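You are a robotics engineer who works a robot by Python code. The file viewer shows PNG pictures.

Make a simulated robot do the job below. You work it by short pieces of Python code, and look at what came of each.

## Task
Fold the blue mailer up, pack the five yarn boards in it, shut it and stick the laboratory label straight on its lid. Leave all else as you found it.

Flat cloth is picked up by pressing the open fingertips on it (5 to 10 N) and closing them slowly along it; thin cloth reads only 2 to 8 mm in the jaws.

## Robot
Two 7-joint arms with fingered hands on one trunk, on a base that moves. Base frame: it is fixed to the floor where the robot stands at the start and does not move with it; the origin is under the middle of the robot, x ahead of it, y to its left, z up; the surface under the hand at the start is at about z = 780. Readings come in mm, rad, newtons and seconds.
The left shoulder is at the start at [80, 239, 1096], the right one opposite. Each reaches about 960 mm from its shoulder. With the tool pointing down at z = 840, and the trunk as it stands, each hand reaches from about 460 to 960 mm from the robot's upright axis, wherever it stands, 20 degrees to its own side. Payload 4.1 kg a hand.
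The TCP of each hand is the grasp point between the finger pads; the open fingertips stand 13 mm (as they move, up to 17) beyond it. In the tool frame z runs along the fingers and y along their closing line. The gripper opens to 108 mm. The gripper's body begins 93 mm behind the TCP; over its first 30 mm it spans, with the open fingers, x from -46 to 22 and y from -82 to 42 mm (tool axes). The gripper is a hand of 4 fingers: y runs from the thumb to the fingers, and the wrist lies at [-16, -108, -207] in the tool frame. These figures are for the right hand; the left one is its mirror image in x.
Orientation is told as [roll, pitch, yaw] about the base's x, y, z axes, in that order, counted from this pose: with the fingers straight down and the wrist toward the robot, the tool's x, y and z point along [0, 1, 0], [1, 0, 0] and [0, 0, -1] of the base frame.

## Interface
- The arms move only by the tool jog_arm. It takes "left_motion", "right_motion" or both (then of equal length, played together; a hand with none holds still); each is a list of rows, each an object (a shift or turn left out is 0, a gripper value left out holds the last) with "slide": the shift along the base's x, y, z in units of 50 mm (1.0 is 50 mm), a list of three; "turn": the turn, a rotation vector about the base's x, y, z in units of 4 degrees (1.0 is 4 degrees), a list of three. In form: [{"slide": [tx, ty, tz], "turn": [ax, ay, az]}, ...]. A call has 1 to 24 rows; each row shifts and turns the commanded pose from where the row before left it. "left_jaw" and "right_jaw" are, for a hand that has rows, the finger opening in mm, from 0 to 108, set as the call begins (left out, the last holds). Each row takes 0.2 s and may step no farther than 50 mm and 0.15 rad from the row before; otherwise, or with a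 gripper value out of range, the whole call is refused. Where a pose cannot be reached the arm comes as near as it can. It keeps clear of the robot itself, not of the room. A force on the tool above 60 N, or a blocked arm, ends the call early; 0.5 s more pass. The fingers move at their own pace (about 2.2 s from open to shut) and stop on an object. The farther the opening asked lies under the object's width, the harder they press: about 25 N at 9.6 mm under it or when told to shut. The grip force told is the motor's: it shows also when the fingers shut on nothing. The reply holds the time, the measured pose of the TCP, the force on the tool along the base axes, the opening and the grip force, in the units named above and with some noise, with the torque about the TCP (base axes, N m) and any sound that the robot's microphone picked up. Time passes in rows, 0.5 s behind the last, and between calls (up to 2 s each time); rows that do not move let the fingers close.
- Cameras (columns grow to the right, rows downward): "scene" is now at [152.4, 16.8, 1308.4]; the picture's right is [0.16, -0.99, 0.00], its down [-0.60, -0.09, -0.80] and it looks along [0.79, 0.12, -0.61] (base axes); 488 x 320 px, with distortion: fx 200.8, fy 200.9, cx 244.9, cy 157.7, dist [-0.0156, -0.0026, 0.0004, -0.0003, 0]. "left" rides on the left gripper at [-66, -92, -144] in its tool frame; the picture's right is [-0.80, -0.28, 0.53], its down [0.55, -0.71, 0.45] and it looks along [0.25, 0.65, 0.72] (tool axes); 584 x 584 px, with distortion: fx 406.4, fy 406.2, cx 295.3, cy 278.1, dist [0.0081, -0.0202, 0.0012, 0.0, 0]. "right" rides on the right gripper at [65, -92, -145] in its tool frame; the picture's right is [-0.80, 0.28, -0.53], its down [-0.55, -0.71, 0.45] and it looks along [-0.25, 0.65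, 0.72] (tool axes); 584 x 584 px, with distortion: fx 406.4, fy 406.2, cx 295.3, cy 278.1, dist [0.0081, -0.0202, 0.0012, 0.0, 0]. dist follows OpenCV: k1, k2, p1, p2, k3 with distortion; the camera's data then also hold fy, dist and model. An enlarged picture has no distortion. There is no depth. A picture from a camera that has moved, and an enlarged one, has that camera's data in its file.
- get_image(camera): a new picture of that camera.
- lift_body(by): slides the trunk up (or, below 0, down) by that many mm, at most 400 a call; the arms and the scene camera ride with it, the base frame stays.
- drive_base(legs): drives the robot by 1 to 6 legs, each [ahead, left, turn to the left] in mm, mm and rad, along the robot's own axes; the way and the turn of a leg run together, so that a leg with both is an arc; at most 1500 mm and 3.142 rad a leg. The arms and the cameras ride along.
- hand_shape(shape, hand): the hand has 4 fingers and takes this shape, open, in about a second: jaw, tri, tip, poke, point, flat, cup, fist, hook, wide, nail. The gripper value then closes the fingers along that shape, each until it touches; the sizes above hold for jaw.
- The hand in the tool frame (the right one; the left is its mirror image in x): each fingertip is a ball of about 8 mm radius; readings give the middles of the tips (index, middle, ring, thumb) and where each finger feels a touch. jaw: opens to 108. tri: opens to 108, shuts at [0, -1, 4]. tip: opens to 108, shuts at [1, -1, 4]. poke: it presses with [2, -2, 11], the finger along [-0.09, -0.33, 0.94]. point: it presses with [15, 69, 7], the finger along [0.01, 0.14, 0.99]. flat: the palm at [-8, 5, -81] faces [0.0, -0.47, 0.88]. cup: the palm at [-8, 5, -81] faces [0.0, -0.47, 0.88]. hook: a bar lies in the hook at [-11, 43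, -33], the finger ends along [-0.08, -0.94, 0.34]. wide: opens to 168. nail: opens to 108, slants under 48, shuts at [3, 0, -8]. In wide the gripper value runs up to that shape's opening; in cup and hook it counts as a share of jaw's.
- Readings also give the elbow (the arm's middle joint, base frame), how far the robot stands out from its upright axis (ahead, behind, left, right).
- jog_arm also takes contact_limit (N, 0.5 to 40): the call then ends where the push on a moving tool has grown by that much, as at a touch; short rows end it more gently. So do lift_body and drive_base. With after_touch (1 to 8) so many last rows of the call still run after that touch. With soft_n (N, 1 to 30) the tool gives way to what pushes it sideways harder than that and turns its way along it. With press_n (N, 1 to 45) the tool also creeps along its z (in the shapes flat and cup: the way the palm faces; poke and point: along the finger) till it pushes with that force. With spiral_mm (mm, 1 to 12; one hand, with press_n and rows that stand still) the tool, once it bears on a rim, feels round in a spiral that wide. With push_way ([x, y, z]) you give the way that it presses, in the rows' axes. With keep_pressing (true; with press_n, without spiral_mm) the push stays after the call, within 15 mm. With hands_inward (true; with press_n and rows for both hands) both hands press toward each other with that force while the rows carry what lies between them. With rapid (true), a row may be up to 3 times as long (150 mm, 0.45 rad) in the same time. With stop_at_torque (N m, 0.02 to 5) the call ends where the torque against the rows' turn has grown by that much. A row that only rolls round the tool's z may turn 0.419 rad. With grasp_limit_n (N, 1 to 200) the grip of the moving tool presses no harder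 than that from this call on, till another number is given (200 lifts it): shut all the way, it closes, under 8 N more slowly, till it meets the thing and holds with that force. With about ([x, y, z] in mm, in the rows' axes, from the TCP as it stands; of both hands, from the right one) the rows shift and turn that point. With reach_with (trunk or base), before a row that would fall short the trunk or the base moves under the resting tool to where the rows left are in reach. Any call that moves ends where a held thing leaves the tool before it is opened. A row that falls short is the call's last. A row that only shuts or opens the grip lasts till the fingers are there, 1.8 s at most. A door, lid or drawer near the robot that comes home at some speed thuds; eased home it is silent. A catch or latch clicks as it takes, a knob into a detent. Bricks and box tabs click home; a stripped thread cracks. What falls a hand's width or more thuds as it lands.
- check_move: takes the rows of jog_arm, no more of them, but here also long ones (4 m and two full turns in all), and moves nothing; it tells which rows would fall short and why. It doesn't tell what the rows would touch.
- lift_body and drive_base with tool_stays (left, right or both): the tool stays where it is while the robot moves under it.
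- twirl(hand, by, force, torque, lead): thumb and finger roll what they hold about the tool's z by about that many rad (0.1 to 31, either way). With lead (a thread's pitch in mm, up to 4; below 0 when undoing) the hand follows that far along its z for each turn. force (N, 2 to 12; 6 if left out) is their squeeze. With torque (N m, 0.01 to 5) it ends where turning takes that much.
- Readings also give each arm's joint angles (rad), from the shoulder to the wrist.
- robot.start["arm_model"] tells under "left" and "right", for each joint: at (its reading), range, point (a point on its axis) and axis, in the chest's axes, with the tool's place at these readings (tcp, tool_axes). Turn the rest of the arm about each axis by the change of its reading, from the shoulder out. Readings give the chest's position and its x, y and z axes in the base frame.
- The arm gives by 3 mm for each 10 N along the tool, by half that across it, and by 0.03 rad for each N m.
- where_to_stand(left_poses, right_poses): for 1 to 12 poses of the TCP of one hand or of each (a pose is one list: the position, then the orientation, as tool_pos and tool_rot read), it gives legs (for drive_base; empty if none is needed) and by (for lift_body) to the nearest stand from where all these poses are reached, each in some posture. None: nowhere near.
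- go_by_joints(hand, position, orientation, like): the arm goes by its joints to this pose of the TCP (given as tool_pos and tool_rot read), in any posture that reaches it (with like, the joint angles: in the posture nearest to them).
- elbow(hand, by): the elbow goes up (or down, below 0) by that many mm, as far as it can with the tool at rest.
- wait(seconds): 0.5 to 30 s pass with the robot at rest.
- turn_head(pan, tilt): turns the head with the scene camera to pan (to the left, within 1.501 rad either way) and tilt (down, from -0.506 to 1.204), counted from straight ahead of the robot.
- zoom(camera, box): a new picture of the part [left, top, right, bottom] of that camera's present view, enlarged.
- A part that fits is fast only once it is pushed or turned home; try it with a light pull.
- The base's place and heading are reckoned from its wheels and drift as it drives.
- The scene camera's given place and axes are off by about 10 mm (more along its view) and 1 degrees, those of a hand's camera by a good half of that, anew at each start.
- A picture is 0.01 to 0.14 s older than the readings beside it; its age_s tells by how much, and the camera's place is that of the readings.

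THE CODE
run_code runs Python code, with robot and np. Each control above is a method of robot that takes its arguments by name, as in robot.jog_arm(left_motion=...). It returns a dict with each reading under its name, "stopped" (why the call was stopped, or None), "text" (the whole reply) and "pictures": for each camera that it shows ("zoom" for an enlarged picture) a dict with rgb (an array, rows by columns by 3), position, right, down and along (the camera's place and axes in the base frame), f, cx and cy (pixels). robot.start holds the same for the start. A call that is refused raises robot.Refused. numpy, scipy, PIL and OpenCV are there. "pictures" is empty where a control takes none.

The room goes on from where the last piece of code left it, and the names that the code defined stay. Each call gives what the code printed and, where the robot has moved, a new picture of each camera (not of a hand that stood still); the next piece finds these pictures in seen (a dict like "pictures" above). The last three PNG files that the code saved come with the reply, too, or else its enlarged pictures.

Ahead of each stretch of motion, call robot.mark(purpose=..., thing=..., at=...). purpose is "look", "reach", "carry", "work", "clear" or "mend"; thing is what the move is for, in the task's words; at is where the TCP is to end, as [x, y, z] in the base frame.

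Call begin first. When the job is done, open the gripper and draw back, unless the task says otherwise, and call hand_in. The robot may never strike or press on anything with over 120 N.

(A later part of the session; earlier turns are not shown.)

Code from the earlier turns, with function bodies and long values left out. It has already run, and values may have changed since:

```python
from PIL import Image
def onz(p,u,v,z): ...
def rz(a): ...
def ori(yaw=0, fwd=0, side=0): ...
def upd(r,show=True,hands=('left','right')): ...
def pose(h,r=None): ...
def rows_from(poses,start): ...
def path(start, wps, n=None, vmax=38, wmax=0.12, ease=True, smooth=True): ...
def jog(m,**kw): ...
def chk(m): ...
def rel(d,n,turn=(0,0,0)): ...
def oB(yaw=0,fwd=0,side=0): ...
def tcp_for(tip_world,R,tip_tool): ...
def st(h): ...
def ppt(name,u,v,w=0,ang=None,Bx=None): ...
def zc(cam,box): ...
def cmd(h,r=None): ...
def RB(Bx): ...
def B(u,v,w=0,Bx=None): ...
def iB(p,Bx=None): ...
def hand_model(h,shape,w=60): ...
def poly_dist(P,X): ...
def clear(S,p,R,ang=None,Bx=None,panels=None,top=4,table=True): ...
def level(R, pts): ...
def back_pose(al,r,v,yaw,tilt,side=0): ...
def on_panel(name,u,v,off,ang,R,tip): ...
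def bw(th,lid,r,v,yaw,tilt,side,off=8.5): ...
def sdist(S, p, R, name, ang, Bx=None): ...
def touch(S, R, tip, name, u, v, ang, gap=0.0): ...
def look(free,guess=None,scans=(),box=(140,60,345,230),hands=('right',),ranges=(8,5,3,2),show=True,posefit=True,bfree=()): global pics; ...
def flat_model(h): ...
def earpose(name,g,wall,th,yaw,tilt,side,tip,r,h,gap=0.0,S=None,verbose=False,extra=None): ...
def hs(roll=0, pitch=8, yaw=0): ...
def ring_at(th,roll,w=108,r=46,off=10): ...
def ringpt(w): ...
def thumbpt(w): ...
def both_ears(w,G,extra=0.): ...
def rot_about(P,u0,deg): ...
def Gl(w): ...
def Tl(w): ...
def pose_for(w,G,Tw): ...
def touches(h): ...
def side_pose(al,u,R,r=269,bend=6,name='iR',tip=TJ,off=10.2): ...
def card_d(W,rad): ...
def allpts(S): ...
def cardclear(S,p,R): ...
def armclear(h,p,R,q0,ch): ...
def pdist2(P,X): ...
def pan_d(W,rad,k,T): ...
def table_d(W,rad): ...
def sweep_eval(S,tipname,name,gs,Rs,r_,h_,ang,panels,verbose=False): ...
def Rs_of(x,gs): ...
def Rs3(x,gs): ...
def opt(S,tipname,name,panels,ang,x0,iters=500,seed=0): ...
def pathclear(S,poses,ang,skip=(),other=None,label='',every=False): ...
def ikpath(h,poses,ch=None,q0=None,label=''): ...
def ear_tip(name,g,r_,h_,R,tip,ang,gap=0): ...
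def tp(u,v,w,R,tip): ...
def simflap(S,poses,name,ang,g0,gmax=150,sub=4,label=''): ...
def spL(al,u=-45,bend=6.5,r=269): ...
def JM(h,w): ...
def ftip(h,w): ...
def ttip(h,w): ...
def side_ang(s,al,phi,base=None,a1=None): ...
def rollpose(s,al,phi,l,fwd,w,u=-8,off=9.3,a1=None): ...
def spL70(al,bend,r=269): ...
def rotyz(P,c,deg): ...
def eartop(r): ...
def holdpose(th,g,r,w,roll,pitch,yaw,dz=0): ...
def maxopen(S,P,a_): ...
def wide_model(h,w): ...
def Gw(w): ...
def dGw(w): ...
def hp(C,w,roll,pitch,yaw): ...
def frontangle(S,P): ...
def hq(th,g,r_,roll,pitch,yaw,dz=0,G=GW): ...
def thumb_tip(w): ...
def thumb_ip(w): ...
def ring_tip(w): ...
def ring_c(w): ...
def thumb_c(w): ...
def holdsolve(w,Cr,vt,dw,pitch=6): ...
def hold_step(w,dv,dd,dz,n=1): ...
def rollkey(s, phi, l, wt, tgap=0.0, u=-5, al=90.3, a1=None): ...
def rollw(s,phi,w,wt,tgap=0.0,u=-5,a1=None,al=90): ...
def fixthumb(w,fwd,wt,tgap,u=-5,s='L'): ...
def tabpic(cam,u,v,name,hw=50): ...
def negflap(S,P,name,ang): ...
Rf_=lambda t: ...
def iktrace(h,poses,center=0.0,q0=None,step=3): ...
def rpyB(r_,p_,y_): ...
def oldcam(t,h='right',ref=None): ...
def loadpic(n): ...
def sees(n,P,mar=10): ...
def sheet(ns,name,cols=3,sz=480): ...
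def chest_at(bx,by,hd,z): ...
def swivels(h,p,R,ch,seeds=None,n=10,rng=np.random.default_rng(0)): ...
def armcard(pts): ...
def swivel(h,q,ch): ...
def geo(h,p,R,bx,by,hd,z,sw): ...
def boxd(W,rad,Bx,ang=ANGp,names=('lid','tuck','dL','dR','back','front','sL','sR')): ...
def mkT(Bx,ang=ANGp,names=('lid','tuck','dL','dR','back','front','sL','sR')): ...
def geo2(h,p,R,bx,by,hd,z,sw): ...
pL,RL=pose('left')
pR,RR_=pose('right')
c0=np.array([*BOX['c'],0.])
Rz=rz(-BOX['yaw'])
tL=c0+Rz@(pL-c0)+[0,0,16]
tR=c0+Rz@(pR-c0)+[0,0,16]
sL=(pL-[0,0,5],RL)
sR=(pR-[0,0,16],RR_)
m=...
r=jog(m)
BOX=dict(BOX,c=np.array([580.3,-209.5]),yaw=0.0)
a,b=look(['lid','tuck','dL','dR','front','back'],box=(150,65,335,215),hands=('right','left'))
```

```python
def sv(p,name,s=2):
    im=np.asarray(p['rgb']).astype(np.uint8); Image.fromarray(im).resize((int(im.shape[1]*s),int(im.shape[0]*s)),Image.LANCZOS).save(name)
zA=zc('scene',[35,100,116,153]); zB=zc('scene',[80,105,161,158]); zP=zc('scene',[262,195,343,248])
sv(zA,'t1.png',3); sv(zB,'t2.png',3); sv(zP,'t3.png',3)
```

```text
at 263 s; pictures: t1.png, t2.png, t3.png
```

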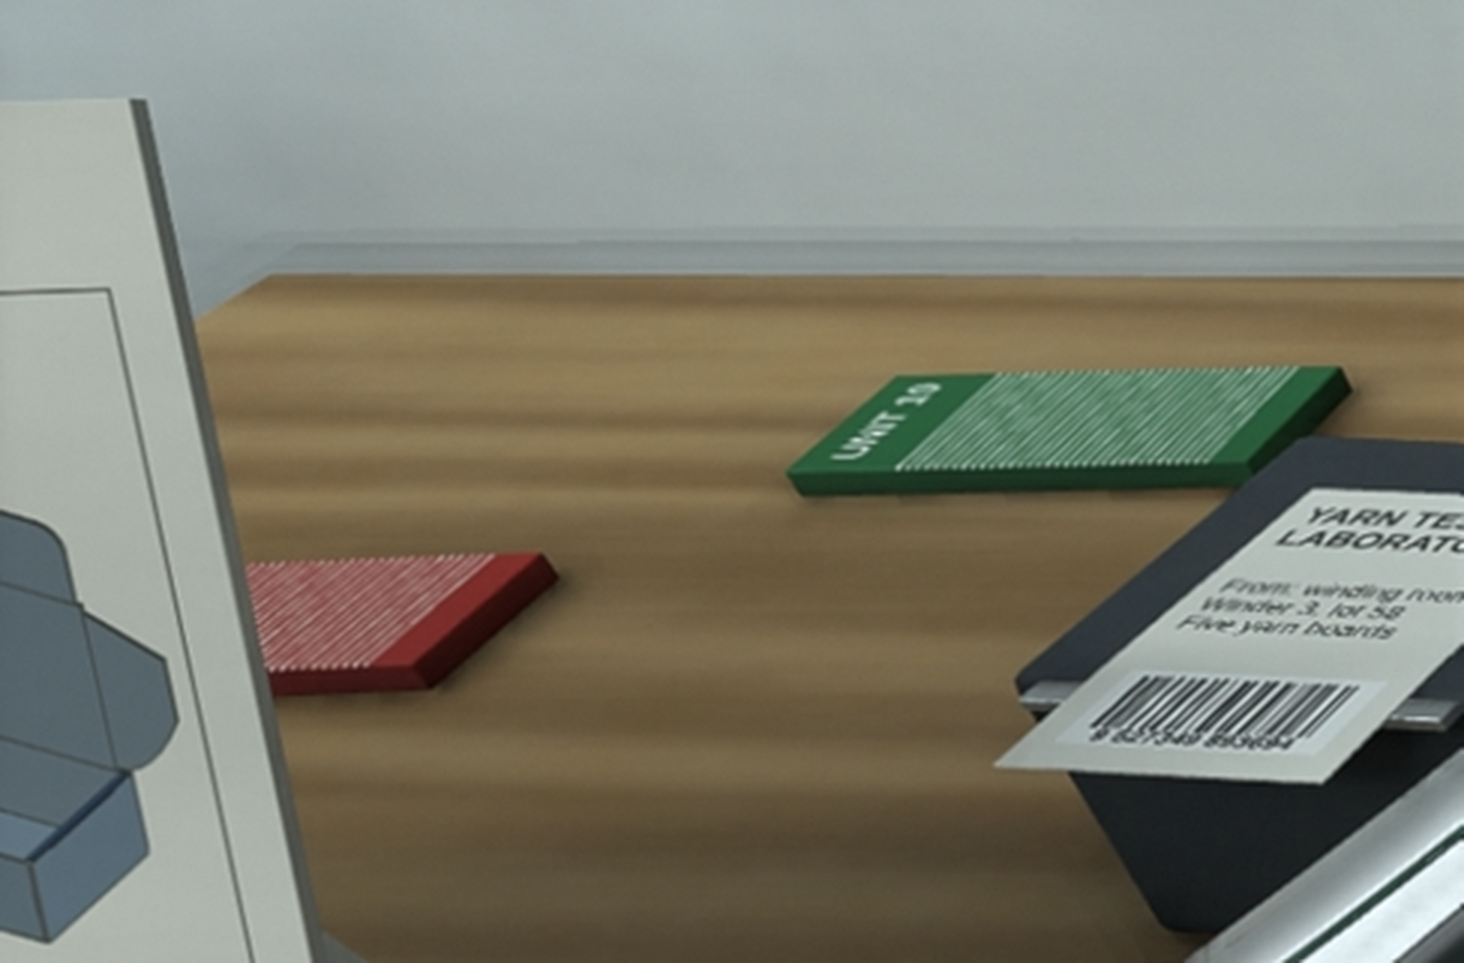

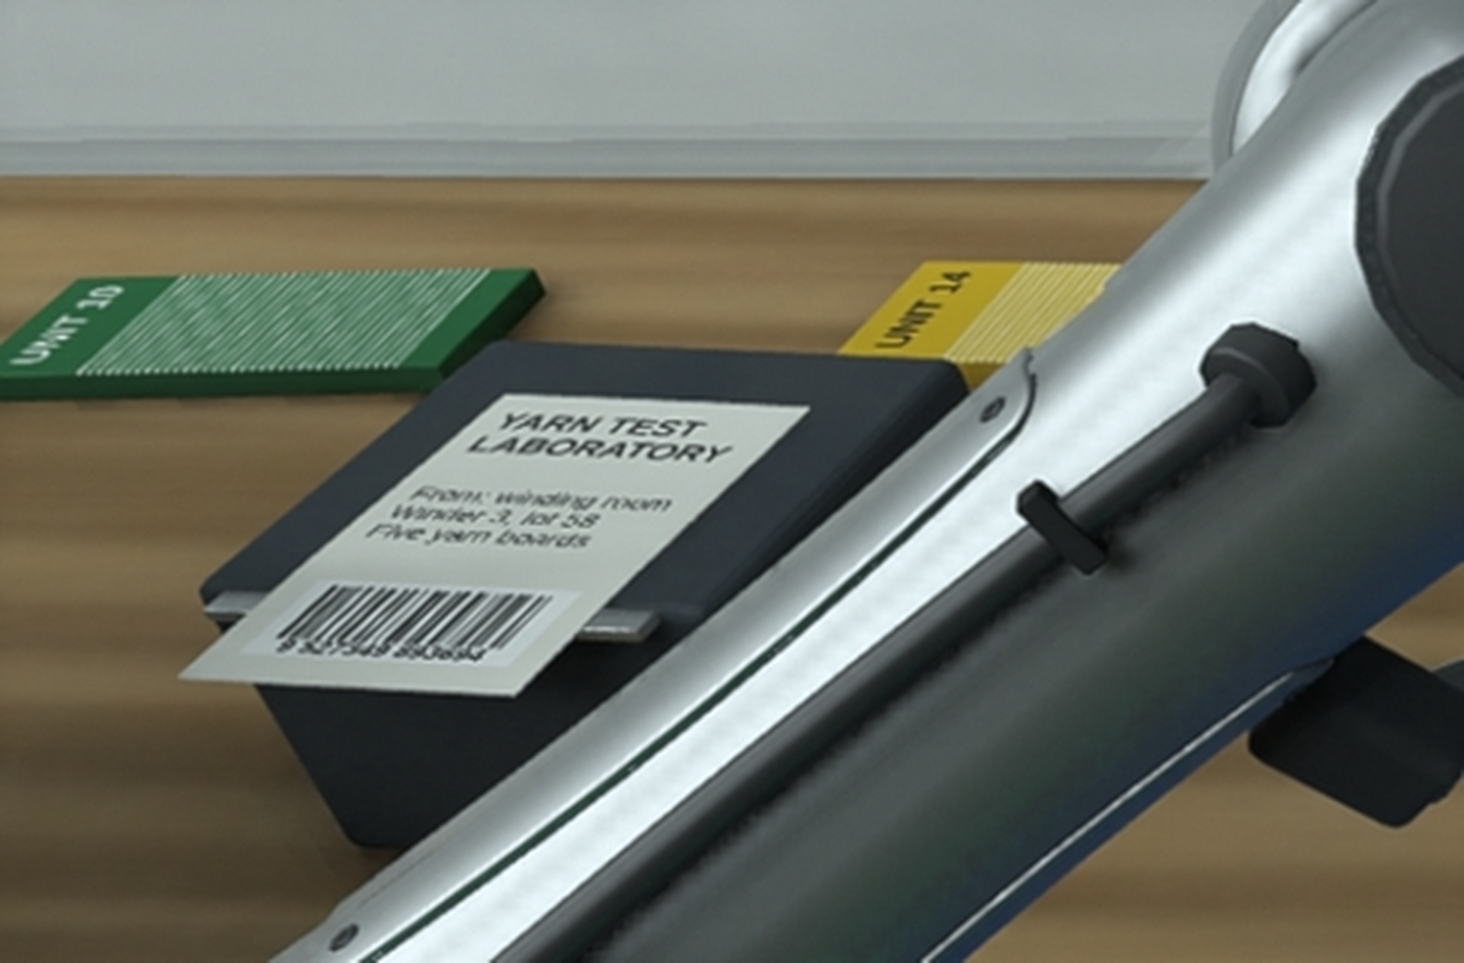

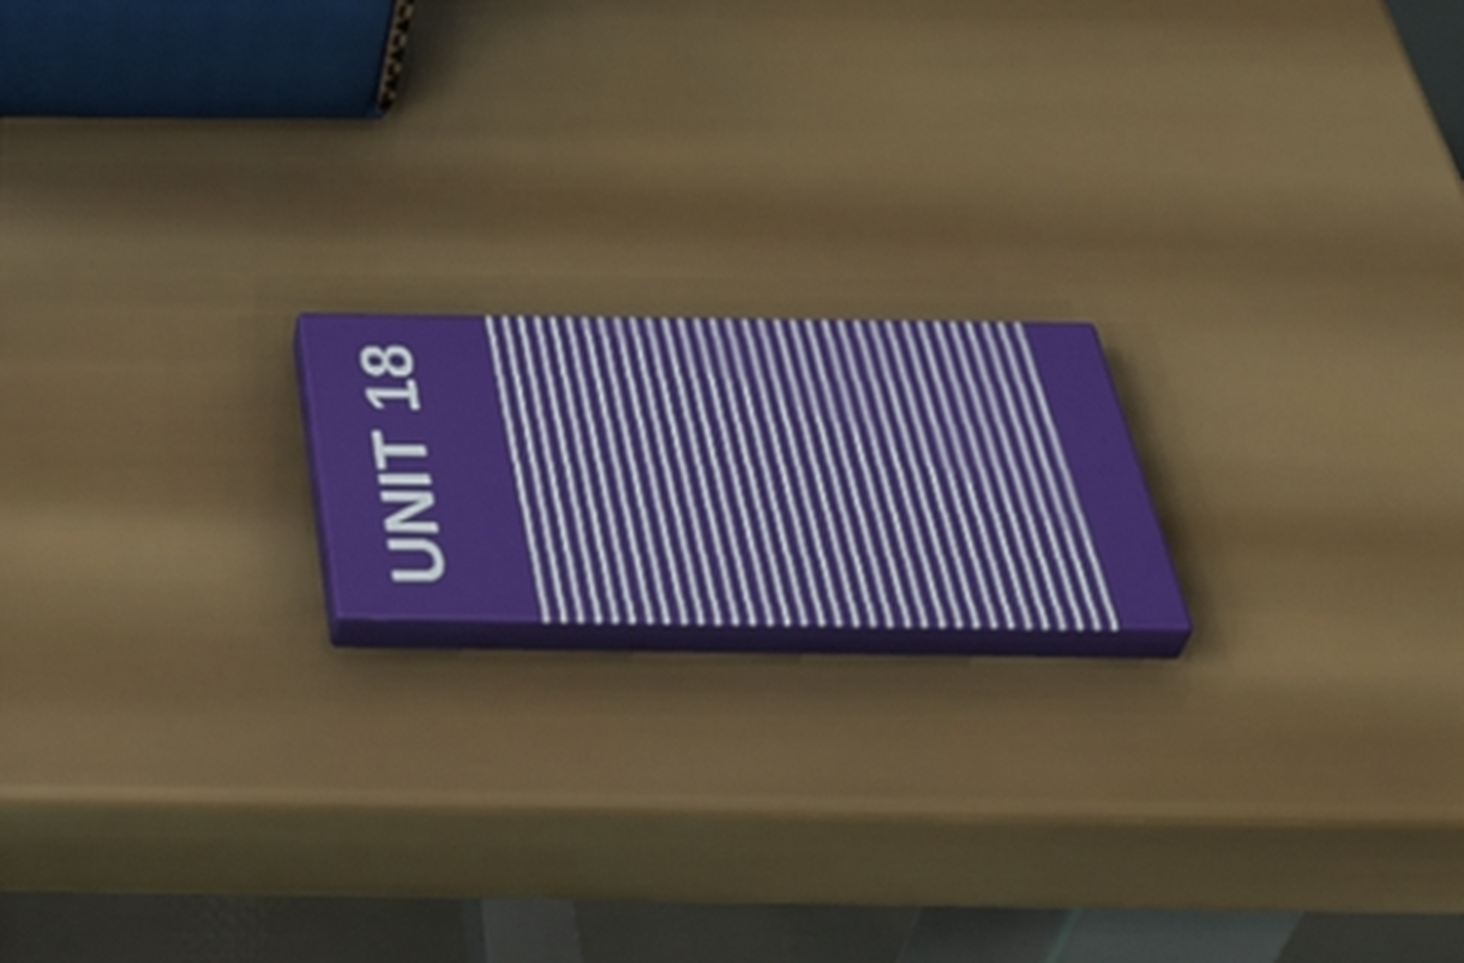

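```python
BOX=b; ANG=dict(a,tuck=3.0)
def px(p,u,v,s,z): return onz(p,(u+.5)/s-.5,(v+.5)/s-.5,z)
print('purple',[px(zP,u,v,3,788).round(1).tolist() for u,v in [(298,314),(1094,324),(1192,630),(333,617)]],'bottom',[px(zP,u,v,3,780).round(1).tolist() for u,v in [(333,646),(1181,657)]])
print('green',[px(zA,u,v,3,788).round(1).tolist() for u,v in [(897,376),(1340,366),(1247,460),(786,472)]],'bottom',[px(zA,u,v,3,780).round(1).tolist() for u,v in [(800,496),(1353,391)]])
print('red',[px(zA,u,v,3,788).round(1).tolist() for u,v in [(247,563),(542,552),(412,664),(270,669)]],'bottom',[px(zA,u,v,3,780).round(1).tolist() for u,v in [(429,688),(559,577)]])
print('table corner',px(zA,272,274,3,780).round(1), 'back edge',px(zA,1400,277,3,780).round(1),'front edge',px(zP,700,812,3,780).round(1))
print('card top right corner ray', [px(zA,140,99,3,z).round(1).tolist() for z in (1020,1037,1050)])
for z in (835,845,855): print('label',z,[px(zB,u,v,3,z).round(1).tolist() for u,v in [(506,394),(810,406),(517,696),(178,677)]])
print('disp bottom',px(zB,355,845,3,780).round(1), [px(zB,203,590,3,z).round(1).tolist() for z in (835,845,855)])
```

```text
purple [[452.1, -315.6, 788.0], [450.6, -444.7, 788.0], [396.5, -443.9, 788.0], [398.1, -314.4, 788.0]] bottom [[397.9, -315.3, 780.0], [396.6, -444.4, 780.0]]
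green [[1002.1, 614.4, 788.0], [1007.3, 485.5, 788.0], [953.7, 483.4, 788.0], [947.8, 611.6, 788.0]] bottom [[948.0, 612.2, 780.0], [1006.7, 484.8, 780.0]]
red [[900.7, 729.2, 788.0], [905.9, 651.5, 788.0], [851.5, 647.0, 788.0], [849.3, 682.9, 788.0]] bottom [[852.1, 648.0, 780.0], [905.8, 651.6, 780.0]]
table corner [1082.1  868.1  780. ] back edge [1077.7  507.7  780. ] front edge [ 371.6 -366.   780. ]
card top right corner ray [[690.3, 431.7, 1020.0], [653.5, 390.5, 1037.0], [625.4, 359.1, 1050.0]]
label 835 [[860.4, 392.3, 835.0], [854.4, 313.5, 835.0], [733.2, 321.2, 835.0], [740.6, 401.0, 835.0]]
label 845 [[843.8, 378.8, 845.0], [837.9, 301.7, 845.0], [719.4, 309.2, 845.0], [726.6, 387.3, 845.0]]
label 855 [[827.2, 365.2, 855.0], [821.5, 290.0, 855.0], [705.7, 297.3, 855.0], [712.7, 373.6, 855.0]]
disp bottom [749.9 393.3 780. ] [[774.7, 416.1, 835.0], [760.0, 402.1, 845.0], [745.3, 388.0, 855.0]]
at 263 s; pictures: none, as the robot has not moved
```

```python
BOARD={'purple':(424.3,-379.7,-0.6),'green':(977.7,548.7,2.4),'red':(873.7,713.7,4.4)}
def flap_pt(side,g,d,h,off,ang=None):
    # point off mm outside the inner face of the dust flap
    a_=dict(ang or ANG); nm='d'+side; a_[nm]=g; sg=1 if side=='L' else -1
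    return ppt(nm,158.3+h,sg*(114.5+d),-off,a_)
def flap_sweep(h,side,g0,jw=34,fwd=52,gend=101):
    sg=1 if side=='L' else -1; tip=np.array([-sg*9,jw/2+7.5,3.6]); out=[]
    for g,d,yw,hh in [(g0-8,56,90,60),(g0+10,52,90,60),(40,46,86,60),(60,44,81,60),(80,45,75,60),(gend,46,69,60)]:
        R=oB(-sg*yw,fwd,0); out.append((tcp_for(flap_pt(side,g,d,hh,11),R,tip),R))
    return out
sw=flap_sweep('right','R',14)
p0,R0=cmd('right')
for p,R in sw: print(iB(p).round(0))
appr=[(B(-3,-124,98),oB(90,3)),(B(35,-190,135),oB(90,30)),(B(105,-212,128),oB(90,48))]
P1=path((p0,R0),appr+[sw[0]],n=10); P2=path(sw[0],sw[1:],n=10,ease=False)
S=JM('right',34)
_=pathclear(S,P1,ANG,label='appr')
simflap(S,[sw[0]]+P2,'dR',ANG,13.7)
_=pathclear(S,P2,ANG,skip=('dR',),label='sweep')
q=ikpath('right',P1+P2); iktrace('right',P1+P2)
chk({'right_motion':rows_from(P1+P2,(p0,R0))})
```

```text
[ 110. -189.  118.]
[  94. -184.  120.]
[  83. -175.  121.]
[  70. -164.  122.]
[  59. -152.  123.]
[  52. -135.  124.]
appr [(0, 10.5, 'index', 'iR'), (1, 17.7, 'index', 'iR'), (2, 29.5, 'index', 'rR'), (3, 36.4, 'palm', 'dR'), (4, 29.6, 'ring', 'dR'), (5, 12.2, 'ring', 'dR'), (6, -4.0, 'ring', 'dR'), (7, 3.5, 'index', 'dR'), (8, 9.9, 'index', 'dR'), (9, 6.5, 'index', 'dR')]

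   (1, 21.2, 'index', 0.3, [236.0, 174.0], -12)
   (2, 30.7, 'index', 0.5, [236.0, 170.0], -12)
   (3, 39.2, 'index', 0.1, [218.0, 161.0], -10)
   (4, 49.2, 'index', 0.2, [218.0, 159.0], -10)
   (5, 58.7, 'index', 0.4, [218.0, 159.0], -10)
   (6, 66.7, 'index', 0.1, [218.0, 159.0], -10)
   (7, 74.7, 'index', 0.2, [218.0, 160.0], -10)
   (8, 82.7, 'index', 0.3, [218.0, 160.0], -10)
   (9, 90.7, 'index', 0.0, [218.0, 160.0], -10)
   (10, 99.7, 'index', 0.3, [218.0, 161.0], -10)
sweep [(0, 46.0, 'index', 'lid'), (1, 40.5, 'middle', 'lid'), (2, 35.2, 'middle', 'lid'), (3, 31.5, 'middle', 'lid'), (4, 28.8, 'middle', 'lid'), (5, 26.9, 'middle', 'lid'), (6, 24.5, 'ring', 'lid'), (7, 21.0, 'ring', 'lid'), (8, 17.3, 'ring', 'lid'), (9, 13.4, 'ring', 'lid')]
 right end q [ 0.51  0.52 -0.07  1.79  1.72 -0.99 -0.78] worst margin,idx,err (np.float64(0.45), 8, np.float64(0.0)) forearm-card 764
0 [ 0.98  0.79 -0.76  1.81  1.6  -1.33 -0.52] 0.0 [ 347. -671.  980.]
3 [ 0.91  0.86 -0.53  1.74  1.86 -1.28 -0.69] 0.0 [ 324. -701.  979.]
6 [ 0.86  0.78 -0.32  1.35  2.14 -1.38 -1.07] 0.0 [ 324. -687.  954.]
9 [ 0.94  0.61 -0.23  0.91  2.23 -1.51 -1.33] 0.0 [ 360. -627.  950.]
12 [ 0.79  0.67 -0.24  1.25  2.23 -1.3  -1.2 ] 0.0 [ 320. -660.  914.]
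15 [ 0.67  0.72 -0.26  1.51  2.17 -1.05 -1.09] 0.0 [ 285. -684.  893.]
18 [ 0.6   0.76 -0.31  1.72  2.06 -0.8  -0.95] 0.0 [ 260. -701.  884.]
19 [ 0.58  0.78 -0.34  1.78  2.   -0.72 -0.89] 0.0 [ 255. -706.  884.]
every row is in reach
right fingertips at the last pose, as now bent (base frame): [[628.0, -335.0, 910.0], [643.0, -343.0, 911.0], [658.0, -351.0, 913.0], [628.0, -350.0, 895.0]]
at 263 s; pictures: scene
```

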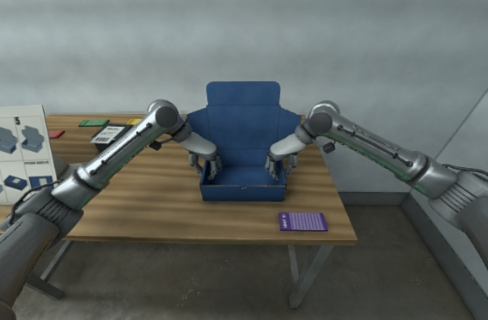

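```python
appr=[(B(-3,-124,96),oB(90,3)),(B(35,-202,128),oB(90,28)),(B(106,-216,122),oB(90,48))]
p0,R0=cmd('right')
P1=[(p0+[0,0,1],R0),(p0+[0,0,3],R0)]+path((p0+[0,0,3],R0),appr+[sw[0]],n=11); P2=path(sw[0],sw[1:],n=10,ease=False)
res=pathclear(S,P1,ANG,label='appr')
assert min(c[0][0] for c in res[2:])>4
robot.mark(purpose='work',thing='right dust flap of the blue mailer',at=P2[-1][0].tolist())
rowsR=rows_from(P1+P2,(p0,R0))
rowsL=rel([0,0,-2.5],2)+rel([0,0,0],len(rowsR)-2)
r=jog({'right_motion':rowsR,'left_motion':rowsL},right_jaw=34)
st('right'); touches('right')
a,b=look(['lid','tuck','dL','dR'],guess={'dR':98},scans=[('lid',-10,25,['lid','tuck','dL'])],box=(150,65,335,215),hands=('right',))
```

```text
appr [(0, 10.3, 'index', 'iR'), (1, 10.3, 'index', 'iR'), (2, 10.5, 'index', 'iR'), (3, 15.8, 'index', 'iR'), (4, 24.3, 'index', 'rR'), (5, 35.0, 'palm', 'dR'), (6, 28.5, 'ring', 'dR'), (7, 12.9, 'ring', 'dR'), (8, -2.0, 'ring', 'dR'), (9, 2.4, 'middle', 'dR'), (10, 11.7, 'index', 'dR'), (11, 11.2, 'index', 'dR'), (12, 6.5, 'index', 'dR')]
Traceback (most recent call last):
  File "code161", line 6, in <module>
    assert min(c[0][0] for c in res[2:])>4
           ^^^^^^^^^^^^^^^^^^^^^^^^^^^^^^^
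AssertionError
at 263 s; pictures: none, as the robot has not moved
```

```python
appr=[(B(-3,-124,96),oB(90,3)),(B(22,-208,126),oB(90,38)),(B(104,-222,120),oB(90,52))]
P1=[(p0+[0,0,1],R0),(p0+[0,0,3],R0)]+path((p0+[0,0,3],R0),appr+[sw[0]],n=12); P2=path(sw[0],sw[1:],n=10,ease=False)
res=pathclear(S,P1,ANG,label='appr')
assert min(c[0][0] for c in res[2:])>4
robot.mark(purpose='work',thing='right dust flap of the blue mailer',at=P2[-1][0].tolist())
rowsR=rows_from(P1+P2,(p0,R0))
rowsL=rel([0,0,-2.5],2)+rel([0,0,0],len(rowsR)-2)
r=jog({'right_motion':rowsR,'left_motion':rowsL},right_jaw=34)
st('right'); touches('right')
a,b=look(['lid','tuck','dL','dR'],guess={'dR':98},scans=[('lid',-10,25,['lid','tuck','dL'])],box=(150,65,335,215),hands=('right',))
```

```text
appr [(0, 10.3, 'index', 'iR'), (1, 10.3, 'index', 'iR'), (2, 10.5, 'index', 'iR'), (3, 16.0, 'index', 'iR'), (4, 23.4, 'index', 'rR'), (5, 30.1, 'index', 'rR'), (6, 39.5, 'palm', 'dR'), (7, 38.2, 'ring', 'dR'), (8, 29.6, 'ring', 'dR'), (9, 22.6, 'ring', 'dR'), (10, 13.0, 'middle', 'dR'), (11, 19.0, 'index', 'dR'), (12, 12.6, 'index', 'dR'), (13, 6.5, 'index', 'dR')]
t 268.2 stopped: None
  left pos [577.6, -85.9, 818.8] rpy [  0.1   3.2 -94.3] F [-0.3, 1.9, 19.9] T [-0.09, -0.03, 0.01] w 12.2 g 25.2
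  right pos [630.5, -348.5, 903.6] rpy [ -0.1 -52.3  68.8] F [0.5, -2.4, -0.5] T [0.04, -0.03, -0.02] w 35.3 g 0.1
  > left_touch: [[-8.8, 8.2, 3.9], [9.9, 5.6, 2.4], [26.6, 5.2, 0.4], [-1.2, -3.0, 2.1]]
  > right_touch: [[13.0, 27.0, 12.9], -, -, -]
  > left joints allow a turn about the tool's z of: [2.618, -2.094]
  > right joints allow a turn about the tool's z of: [0.349, -2.618]
   right tips(box) [[51.4, -115.4, 139.3], [49.4, -150.2, 98.9]] tool [[8.8, 26.7, 5.0], [-1.7, -25.6, 3.5]]
  touches(box) right [[49.7, -107.9, 134.7], None, None, None]
fit c [ 583.6 -207.7] yaw 1.51 {} {'lid': 7.2, 'tuck': 1.4, 'dL': -1.8, 'dR': 102.8} inl tuck:20/46 dL:42/74 feL:7/25 iL:19/57 back:0/3 beR:9/12 sR:29/31 iR:1/4 floor:7/17 front:46/55 sL:12/30 feR:0/4 lid:1/2 beL:0/14 dR:9/14
at 268 s; pictures: scene, right, z2.png, z3.png
```

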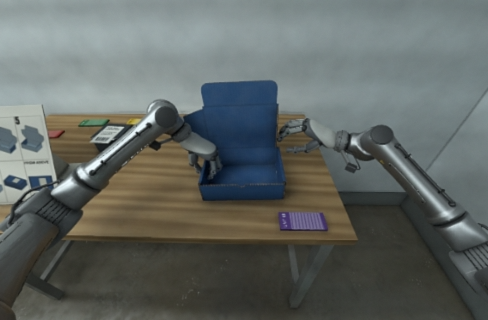

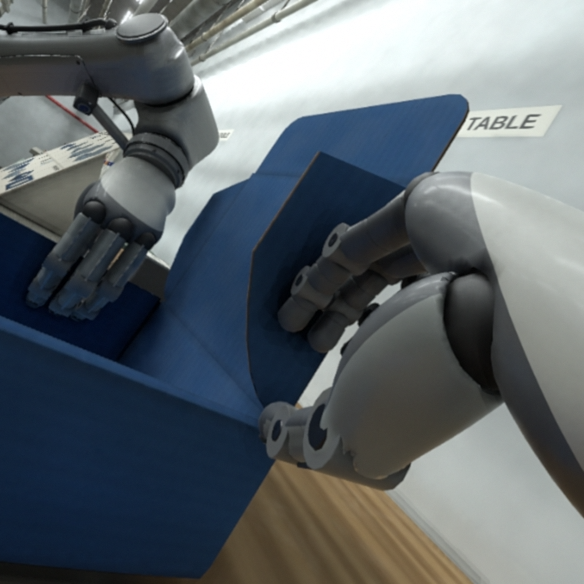

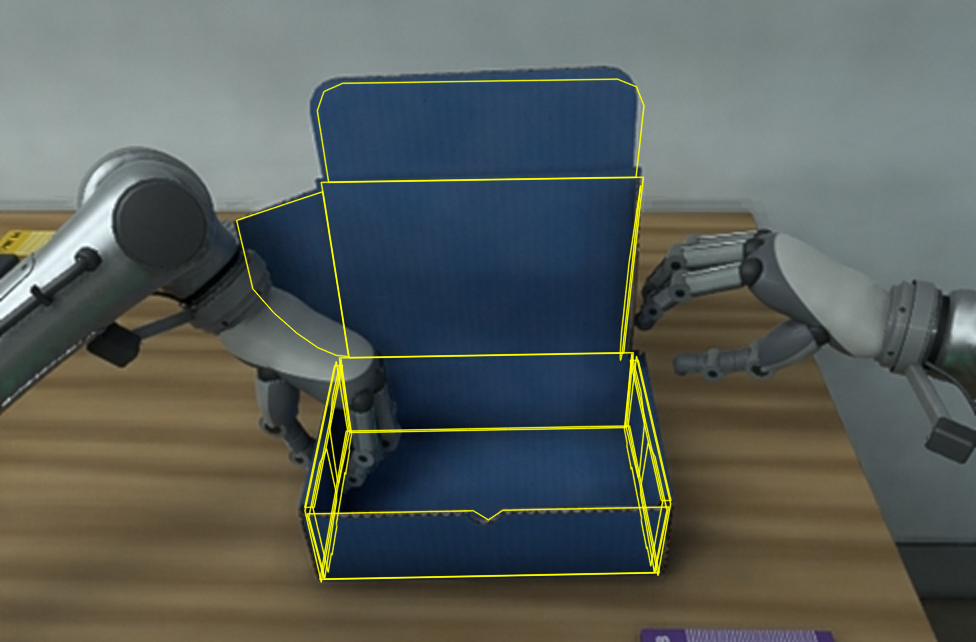

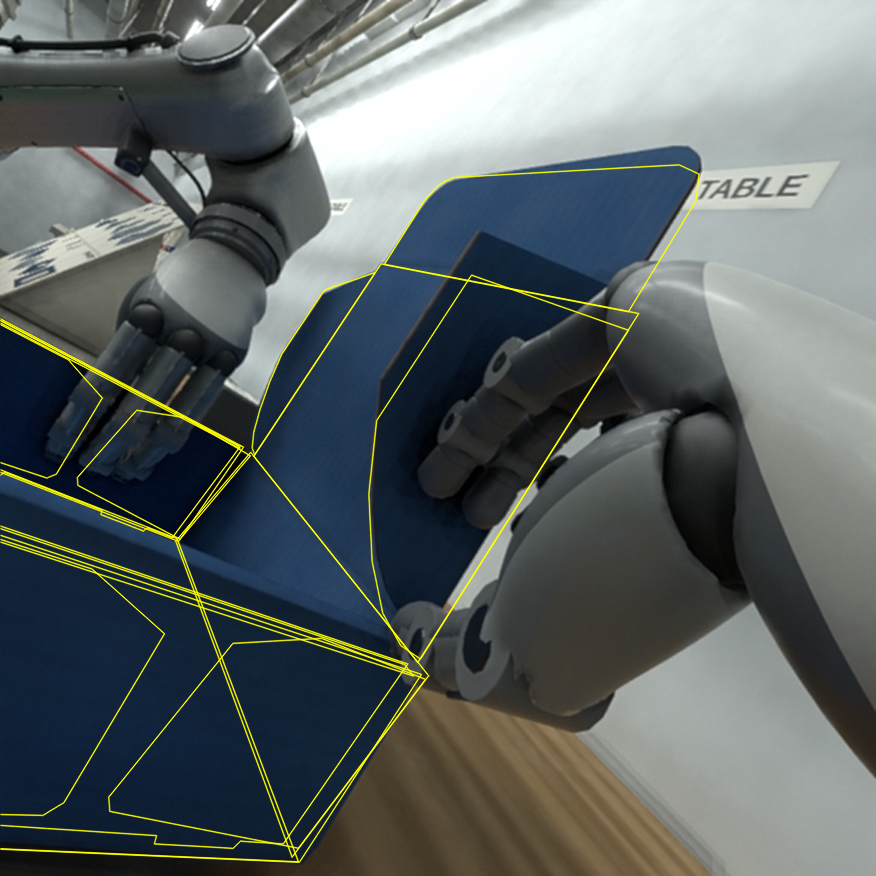

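```python
p0,R0=cmd('right')
hov=(B(74,-158,286),oB(0,16))
P=path((p0,R0),[(B(42,-185,135),oB(62,48)),(B(45,-215,215),oB(32,32)),hov],n=13)
angs=dict(ANG,lid=6,dR=50)
res=pathclear(JM('right',40),P,angs,label='up'); ikpath('right',P)
assert min(c[0][0] for c in res[3:])>3
robot.mark(purpose='reach',thing='tuck flap of the blue mailer',at=hov[0].tolist())
r=jog({'right_motion':rows_from(P,(p0,R0))},right_jaw=40)
a,b=look(['lid','tuck','dL','dR'],guess={'dR':48,'lid':5},scans=[('dR',20,80,['dR'])],box=(150,55,345,215),hands=('right',),bfree=('roll',))
```

```text
up [(0, -9.4, 'index', 'dR'), (1, 0.3, 'index', 'dR'), (2, 10.3, 'index', 'dR'), (3, 19.0, 'index', 'dR'), (4, 25.8, 'index', 'dR'), (5, 32.5, 'index', 'dR'), (6, 41.0, 'index', 'dR'), (7, 49.0, 'index', 'dR'), (8, 54.4, 'thumb', 'dR'), (9, 51.1, 'thumb', 'dR'), (10, 49.3, 'index', 'tuck'), (11, 39.5, 'index', 'tuck'), (12, 34.4, 'index', 'tuck')]
 right end q [ 1.25  0.86 -0.82  2.05  0.72 -1.66  1.22] worst margin,idx,err (np.float64(0.3), 7, np.float64(0.0)) forearm-card 752
t 271.5 stopped: None
  left pos [577.6, -87.0, 817.5] rpy [  0.1   3.2 -94.4] F [0.5, -2.4, 19.1] T [-0.08, 0.05, -0.07] w 12.2 g 24.8
  right pos [652.3, -366.8, 1069.1] rpy [ -0.2 -15.8  -0.6] F [-0.1, -0.2, 0.3] T [0.02, 0.0, 0.0] w 40.8 g 0.1
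  > left_touch: [[-9.4, 8.1, 2.7], [10.1, 6.6, 3.1], [27.1, 4.9, 0.3], [-0.8, -1.8, 1.4]]
  > right joints allow a turn about the tool's z of: [1.745, -4.014]
fit c [ 577.6 -211.9] yaw -1.03 {'roll': -0.3} {'lid': 4.0, 'tuck': -0.7, 'dL': -6.8, 'dR': 47.5} inl lid:4/10 tuck:96/117 dL:18/35 dR:120/121 back:1/2 beR:3/19 sR:11/17 iR:16/26 floor:12/13 front:46/50 feL:1/8 sL:12/15 iL:1/7 feR:1/2
at 271 s; pictures: scene, right, z2.png, z3.png
```

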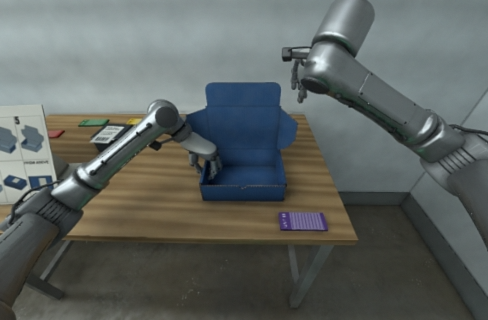

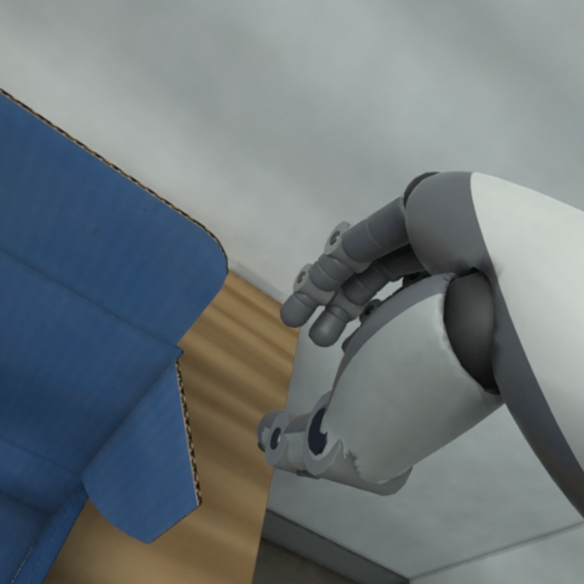

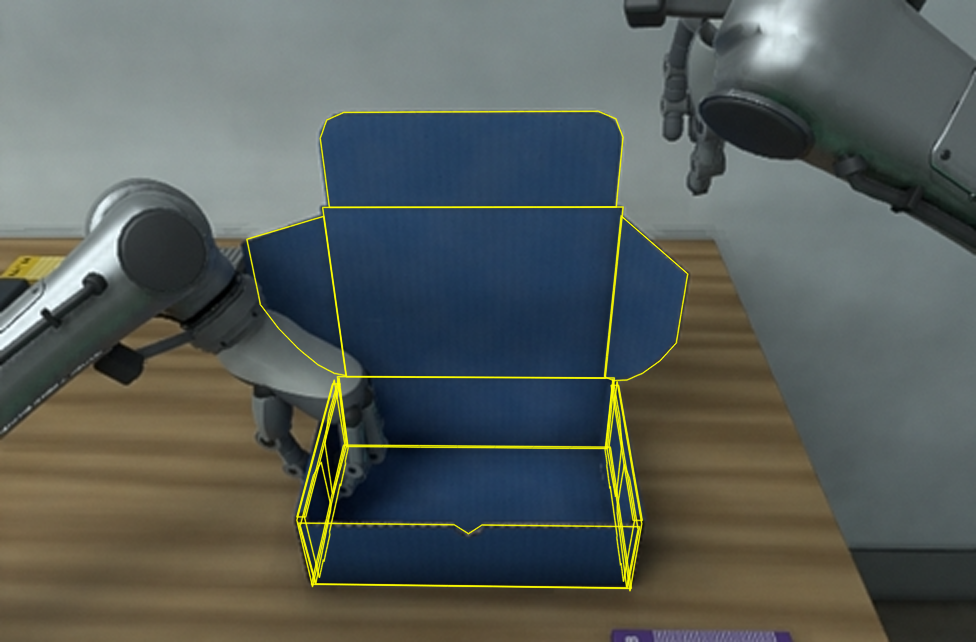

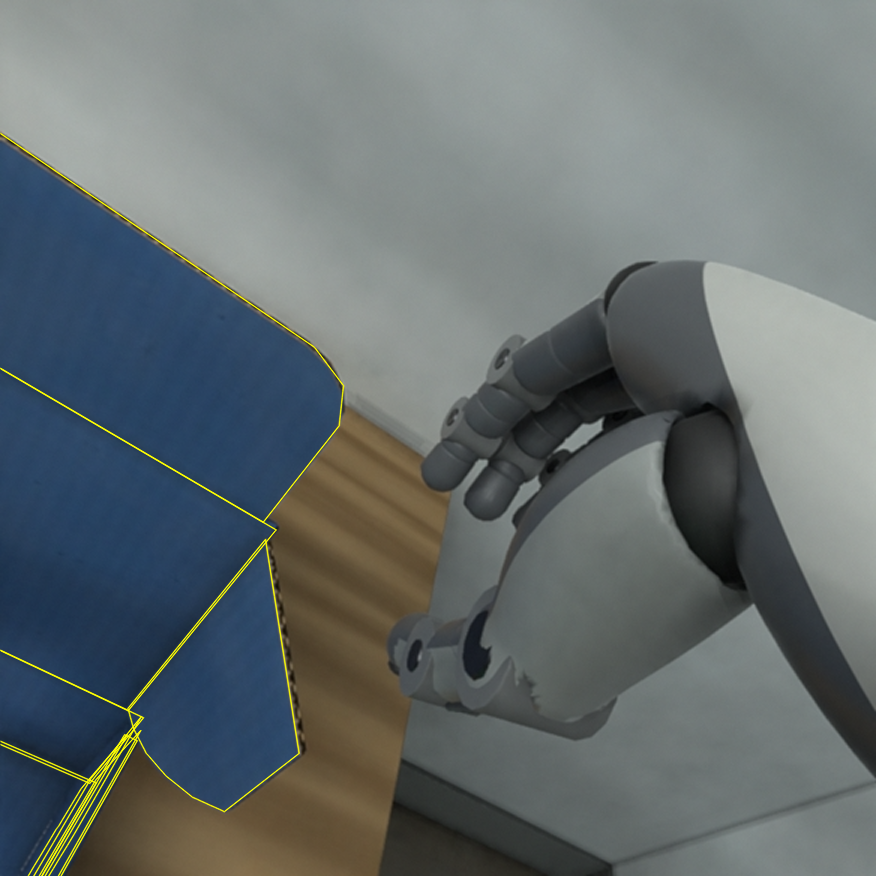

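```python
BOX=dict(b,roll=0); ANG=dict(a,dL=-2.0)
def tuck_pose(g,fwd,d=50,v=-12,lid=None):
    a_=dict(ANG,tuck=g); 
    if lid is not None: a_['lid']=lid
    R=oB(0,fwd); return (tcp_for(ppt('tuck',317.3+d,v,-1.1,a_),R,[0,0,3.5]),R)
T0=tuck_pose(0,12)
arc=[tuck_pose(g,np.interp(g,[0,30,60,106],[12,38,60,87])) for g in np.r_[4,np.linspace(12,100,11),106]]
for p,R in [T0]+arc[::3]: print(iB(p).round(0))
p0,R0=cmd('right'); P=path((p0,R0),[T0],n=5)
_=pathclear(JM('right',40),P,ANG,label='in')
_=pathclear(JM('right',2),arc,ANG,skip=('tuck',),other=(JM('left',10),[pose('left')]),label='arc')
ikpath('right',P+arc); chk({'right_motion':rows_from(P+arc,(p0,R0))})
robot.mark(purpose='reach',thing='tuck flap of the blue mailer',at=T0[0].tolist())
r=jog({'right_motion':rows_from(P,(p0,R0))})
r=jog({'right_motion':rel([0,0,0],1)},right_jaw=0)
st('right'); touches('right')
```

```text
[ 96. -12. 288.]
[ 93. -12. 288.]
[ 70. -12. 282.]
[ 52. -12. 266.]
[ 43. -12. 244.]
[ 43. -12. 223.]
in [(0, 9.6, 'index', 'tuck'), (1, 6.2, 'index', 'tuck'), (2, 10.5, 'ring', 'tuck'), (3, 14.6, 'ring', 'tuck'), (4, 16.7, 'ring', 'tuck')]
arc [(0, 41.0, 'thumb', 'lid'), (1, 41.0, 'thumb', 'lid'), (2, 41.0, 'thumb', 'lid'), (3, 41.1, 'thumb', 'lid'), (4, 41.3, 'thumb', 'lid'), (5, 41.6, 'thumb', 'lid'), (6, 41.8, 'thumb', 'lid'), (7, 42.2, 'thumb', 'lid'), (8, 41.7, 'index', 'lid'), (9, 41.1, 'index', 'lid'), (10, 40.6, 'index', 'lid'), (11, 40.0, 'index', 'lid'), (12, 39.4, 'index', 'lid')]
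 right end q [ 0.98  0.49 -1.36  1.72 -1.12 -1.54  1.76] worst margin,idx,err (np.float64(0.26), 0, np.float64(0.0)) forearm-card 576
every row is in reach
right fingertips at the last pose, as now bent (base frame): [[626.0, -216.0, 1033.0], [626.0, -234.0, 1033.0], [622.0, -252.0, 1033.0], [622.0, -227.0, 977.0]]
t 273.1 stopped: None
  left pos [577.7, -86.7, 817.5] rpy [  0.2   3.  -94.5] F [0.6, -1.4, 19.0] T [-0.08, -0.01, 0.0] w 11.8 g 25.0
  right pos [672.0, -224.7, 1071.4] rpy [  0.1 -12.   -0.9] F [-0.3, -0.3, 0.5] T [0.0, -0.03, 0.04] w 40.8 g 0.0
  > left_touch: [[-9.0, 8.0, 3.5], [9.9, 6.7, 2.4], [27.7, 5.1, -0.2], [-0.8, -1.4, 1.4]]
  > right joints allow a turn about the tool's z of: [2.094, -2.618]
t 275.8 stopped: None
  left pos [577.7, -86.6, 817.4] rpy [  0.2   3.  -94.5] F [1.1, -2.6, 18.9] T [-0.12, -0.02, 0.0] w 11.9 g 25.2
  right pos [672.3, -224.2, 1071.8] rpy [ -0.1 -12.   -0.6] F [0.5, 0.2, -0.5] T [0.0, 0.0, 0.09] w 0.0 g 24.8
  > left_mean force: [0.79, -2.4, 18.86]
  > left_touch: [[-9.3, 7.8, 3.4], [10.1, 6.5, 2.5], [26.9, 4.5, -0.3], [-1.1, -1.7, 1.6]]
  > right_mean force: [0.02, 0.17, 0.24]
  > right_touch: [[7.2, -0.1, 2.5], [-11.2, -0.9, 1.5], [-27.1, -0.3, -1.2], [1.4, -5.5, 4.3]]
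  > right joints allow a turn about the tool's z of: [2.094, -2.618]
   right tips(box) [[98.8, -2.5, 285.8], [85.1, -9.8, 284.9]] tool [[8.0, 3.1, 4.4], [0.8, -10.5, 2.5]]
  touches(box) right [[95.2, -3.4, 287.0], [94.4, -21.8, 287.9], [94.5, -37.6, 290.7], [90.4, -9.2, 284.1]]
at 276 s; pictures: scene, right
```

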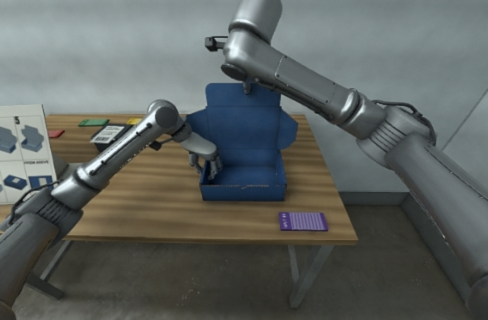

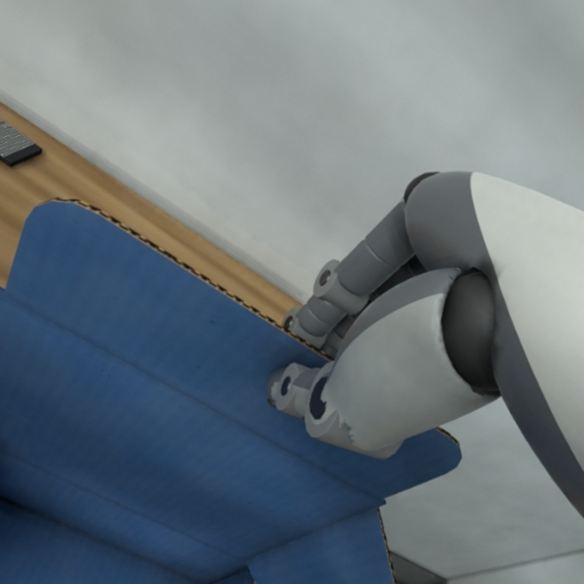

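```python
def tuck_pose(g,fwd,d=50,v=-12,lid=None,tip=(0,-3.3,3.3)):
    a_=dict(ANG,tuck=g)
    if lid is not None: a_['lid']=lid
    R=oB(0,fwd); return (tcp_for(ppt('tuck',317.3+d,v,-1.1,a_),R,tip),R)
arc=[tuck_pose(g,np.interp(g,[0,30,60,106],[12,38,60,87]),lid=np.interp(g,[0,40],[4.9,3.0])) for g in np.r_[5,np.linspace(13,100,11),105]]
p0,R0=cmd('right')
robot.mark(purpose='work',thing='tuck flap of the blue mailer',at=arc[-1][0].tolist())
r=jog({'right_motion':rows_from(arc,(p0,R0))})
st('right'); touches('right')
a,b=look(['lid','tuck','dL','dR'],guess={'tuck':102,'lid':4},scans=[('lid',-10,25,['lid','dR','dL'])],box=(150,55,345,215),hands=('right',))
```

```text
t 278.9 stopped: None
  left pos [578.8, -86.1, 817.0] rpy [  0.2   3.  -94.6] F [1.6, -4.0, 18.6] T [-0.09, -0.02, -0.02] w 11.9 g 24.9
  right pos [624.2, -224.8, 1013.1] rpy [  8.  -86.9  -8.6] F [-1.3, 4.8, 7.0] T [0.01, -0.18, 0.05] w 0.0 g 25.0
  > left_touch: [[-8.2, 8.1, 3.4], [9.5, 6.8, 3.3], [27.0, 6.1, -0.6], [-0.9, -1.3, 1.4]]
  > right_touch: [[7.9, -1.7, 4.6], [-8.3, -0.1, 5.0], [-27.6, -0.4, 0.7], [0.9, -3.7, 1.7]]
  > right joints allow a turn about the tool's z of: [2.094, -3.316]
   right tips(box) [[51.1, -4.2, 234.7], [49.3, -11.5, 220.7]] tool [[7.8, 4.1, 4.2], [0.4, -9.9, 3.1]]
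  touches(box) right [[51.2, -4.1, 228.9], [51.8, -20.3, 230.4], [47.7, -39.6, 230.2], [48.3, -11.1, 227.0]]
fit c [ 577.5 -210.9] yaw -0.64 {} {'lid': 2.6, 'tuck': 103.2, 'dL': -4.5, 'dR': 47.0} inl lid:6/12 tuck:137/155 dL:22/39 dR:88/93 back:0/2 beR:2/5 sR:0/2 iR:4/8 floor:1/4 front:20/21 feL:1/8 sL:7/14 iL:3/7 feR:0/1
at 279 s; pictures: scene, right, z2.png, z3.png
```

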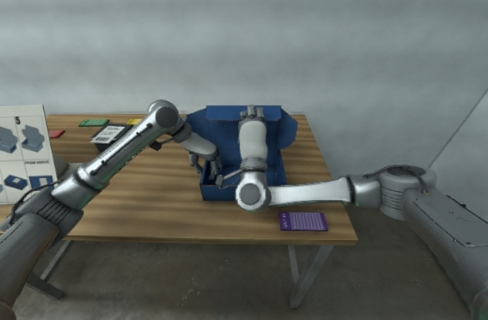

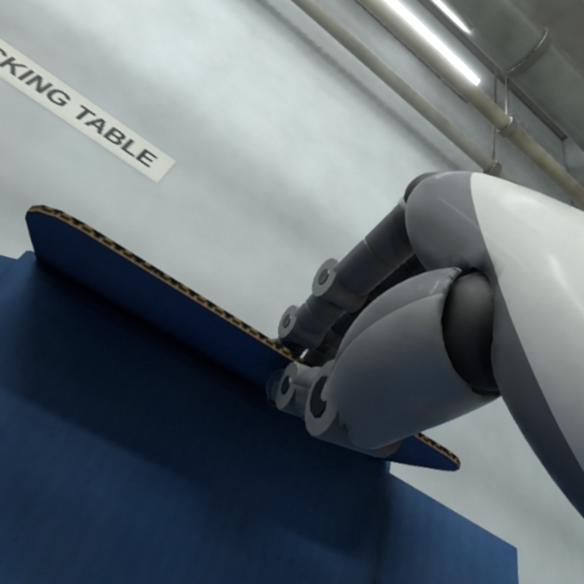

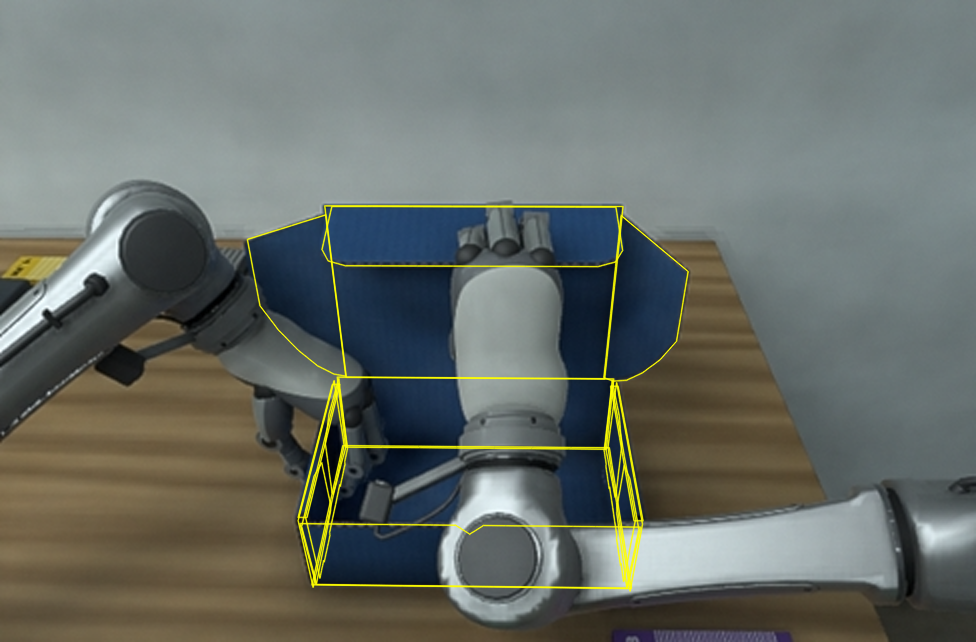

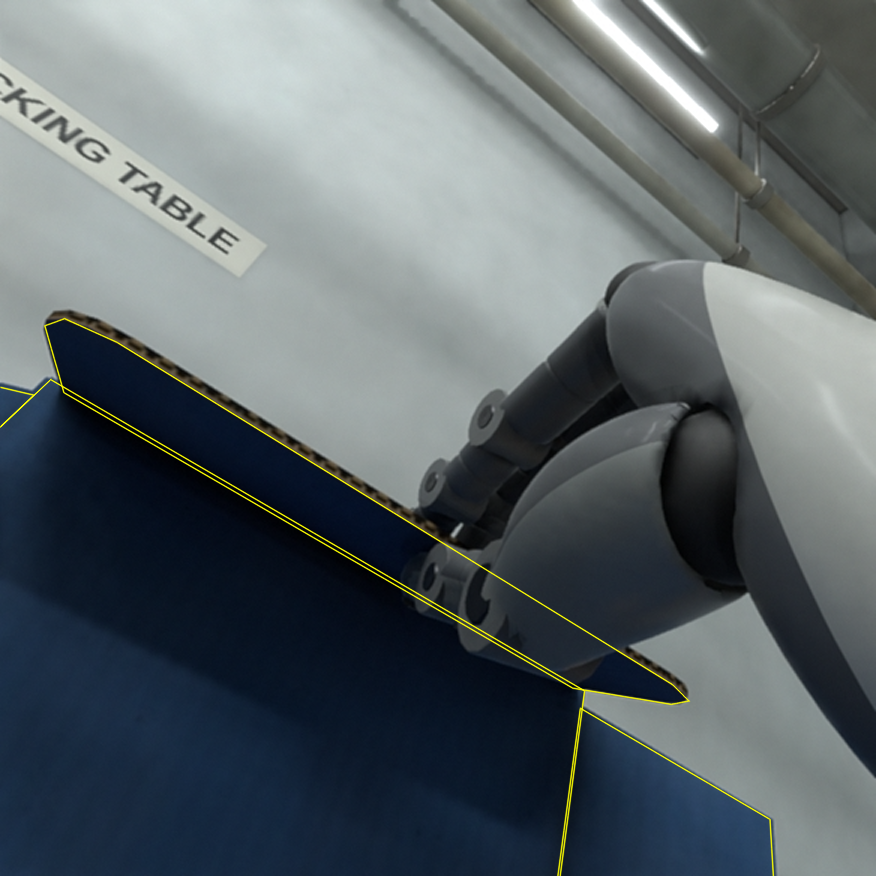

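```python
BOX=b; ANG=dict(a,tuck=48,dL=-2.0)
p0,R0=cmd('right')
bx,by,byaw=BOARD['purple']
hov=(np.array([bx,by+4,835.]),ori(byaw,1.0))
P=[(p0+[-1,0,4],R0),(p0+[-4,0,9],R0)]+path((p0+[-4,0,9],R0),[(B(-5,-16,240),oB(0,76)),(np.array([470,-330,950.]),ori(0,28)),hov],n=15)
res=pathclear(JM('right',72),P,ANG,other=(JM('left',10),[pose('left')]),label='out'); ikpath('right',P); chk({'right_motion':rows_from(P,(p0,R0))})
```

```text
out [(0, -4.9, 'index', 'tuck'), (1, -6.3, 'index', 'tuck'), (2, 6.8, 'index', 'tuck'), (3, 30.0, 'index', 'tuck'), (4, 44.6, 'middle', 'tuck'), (5, 57.3, 'middle', 'tuck'), (6, 69.4, 'middle', 'tuck'), (7, 81.9, 'middle', 'tuck'), (8, 90.7, 'thumb', 'front'), (9, 84.8, 'thumb', 'front'), (10, 81.1, 'thumb', 'front'), (11, 80.5, 'thumb', 'front'), (12, 73.6, 'index', 'rR'), (13, 45.1, 'index', 'rR'), (14, 21.8, 'index', 'sR'), (15, 24.6, 'index', 'sR'), (16, 28.7, 'index', 'sR')]
 right end q [ 0.26 -0.37 -0.25  2.4  -0.54 -1.98 -0.08] worst margin,idx,err (np.float64(0.03), 16, np.float64(6.3)) forearm-card 578
right hand would fall short: row 14, 15, 16, 17 (row 14: the arm would meet the robot's body; short by 20.0 mm and 0.07 rad; another posture of the arm reaches the last pose; with reach_with the robot looks for a place from which the rows are in reach)
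right fingertips at the last pose, as now bent (base frame): [[429.0, -369.0, 828.0], [429.0, -386.0, 829.0], [428.0, -404.0, 832.0], [415.0, -376.0, 828.0]]
at 279 s; pictures: scene
```

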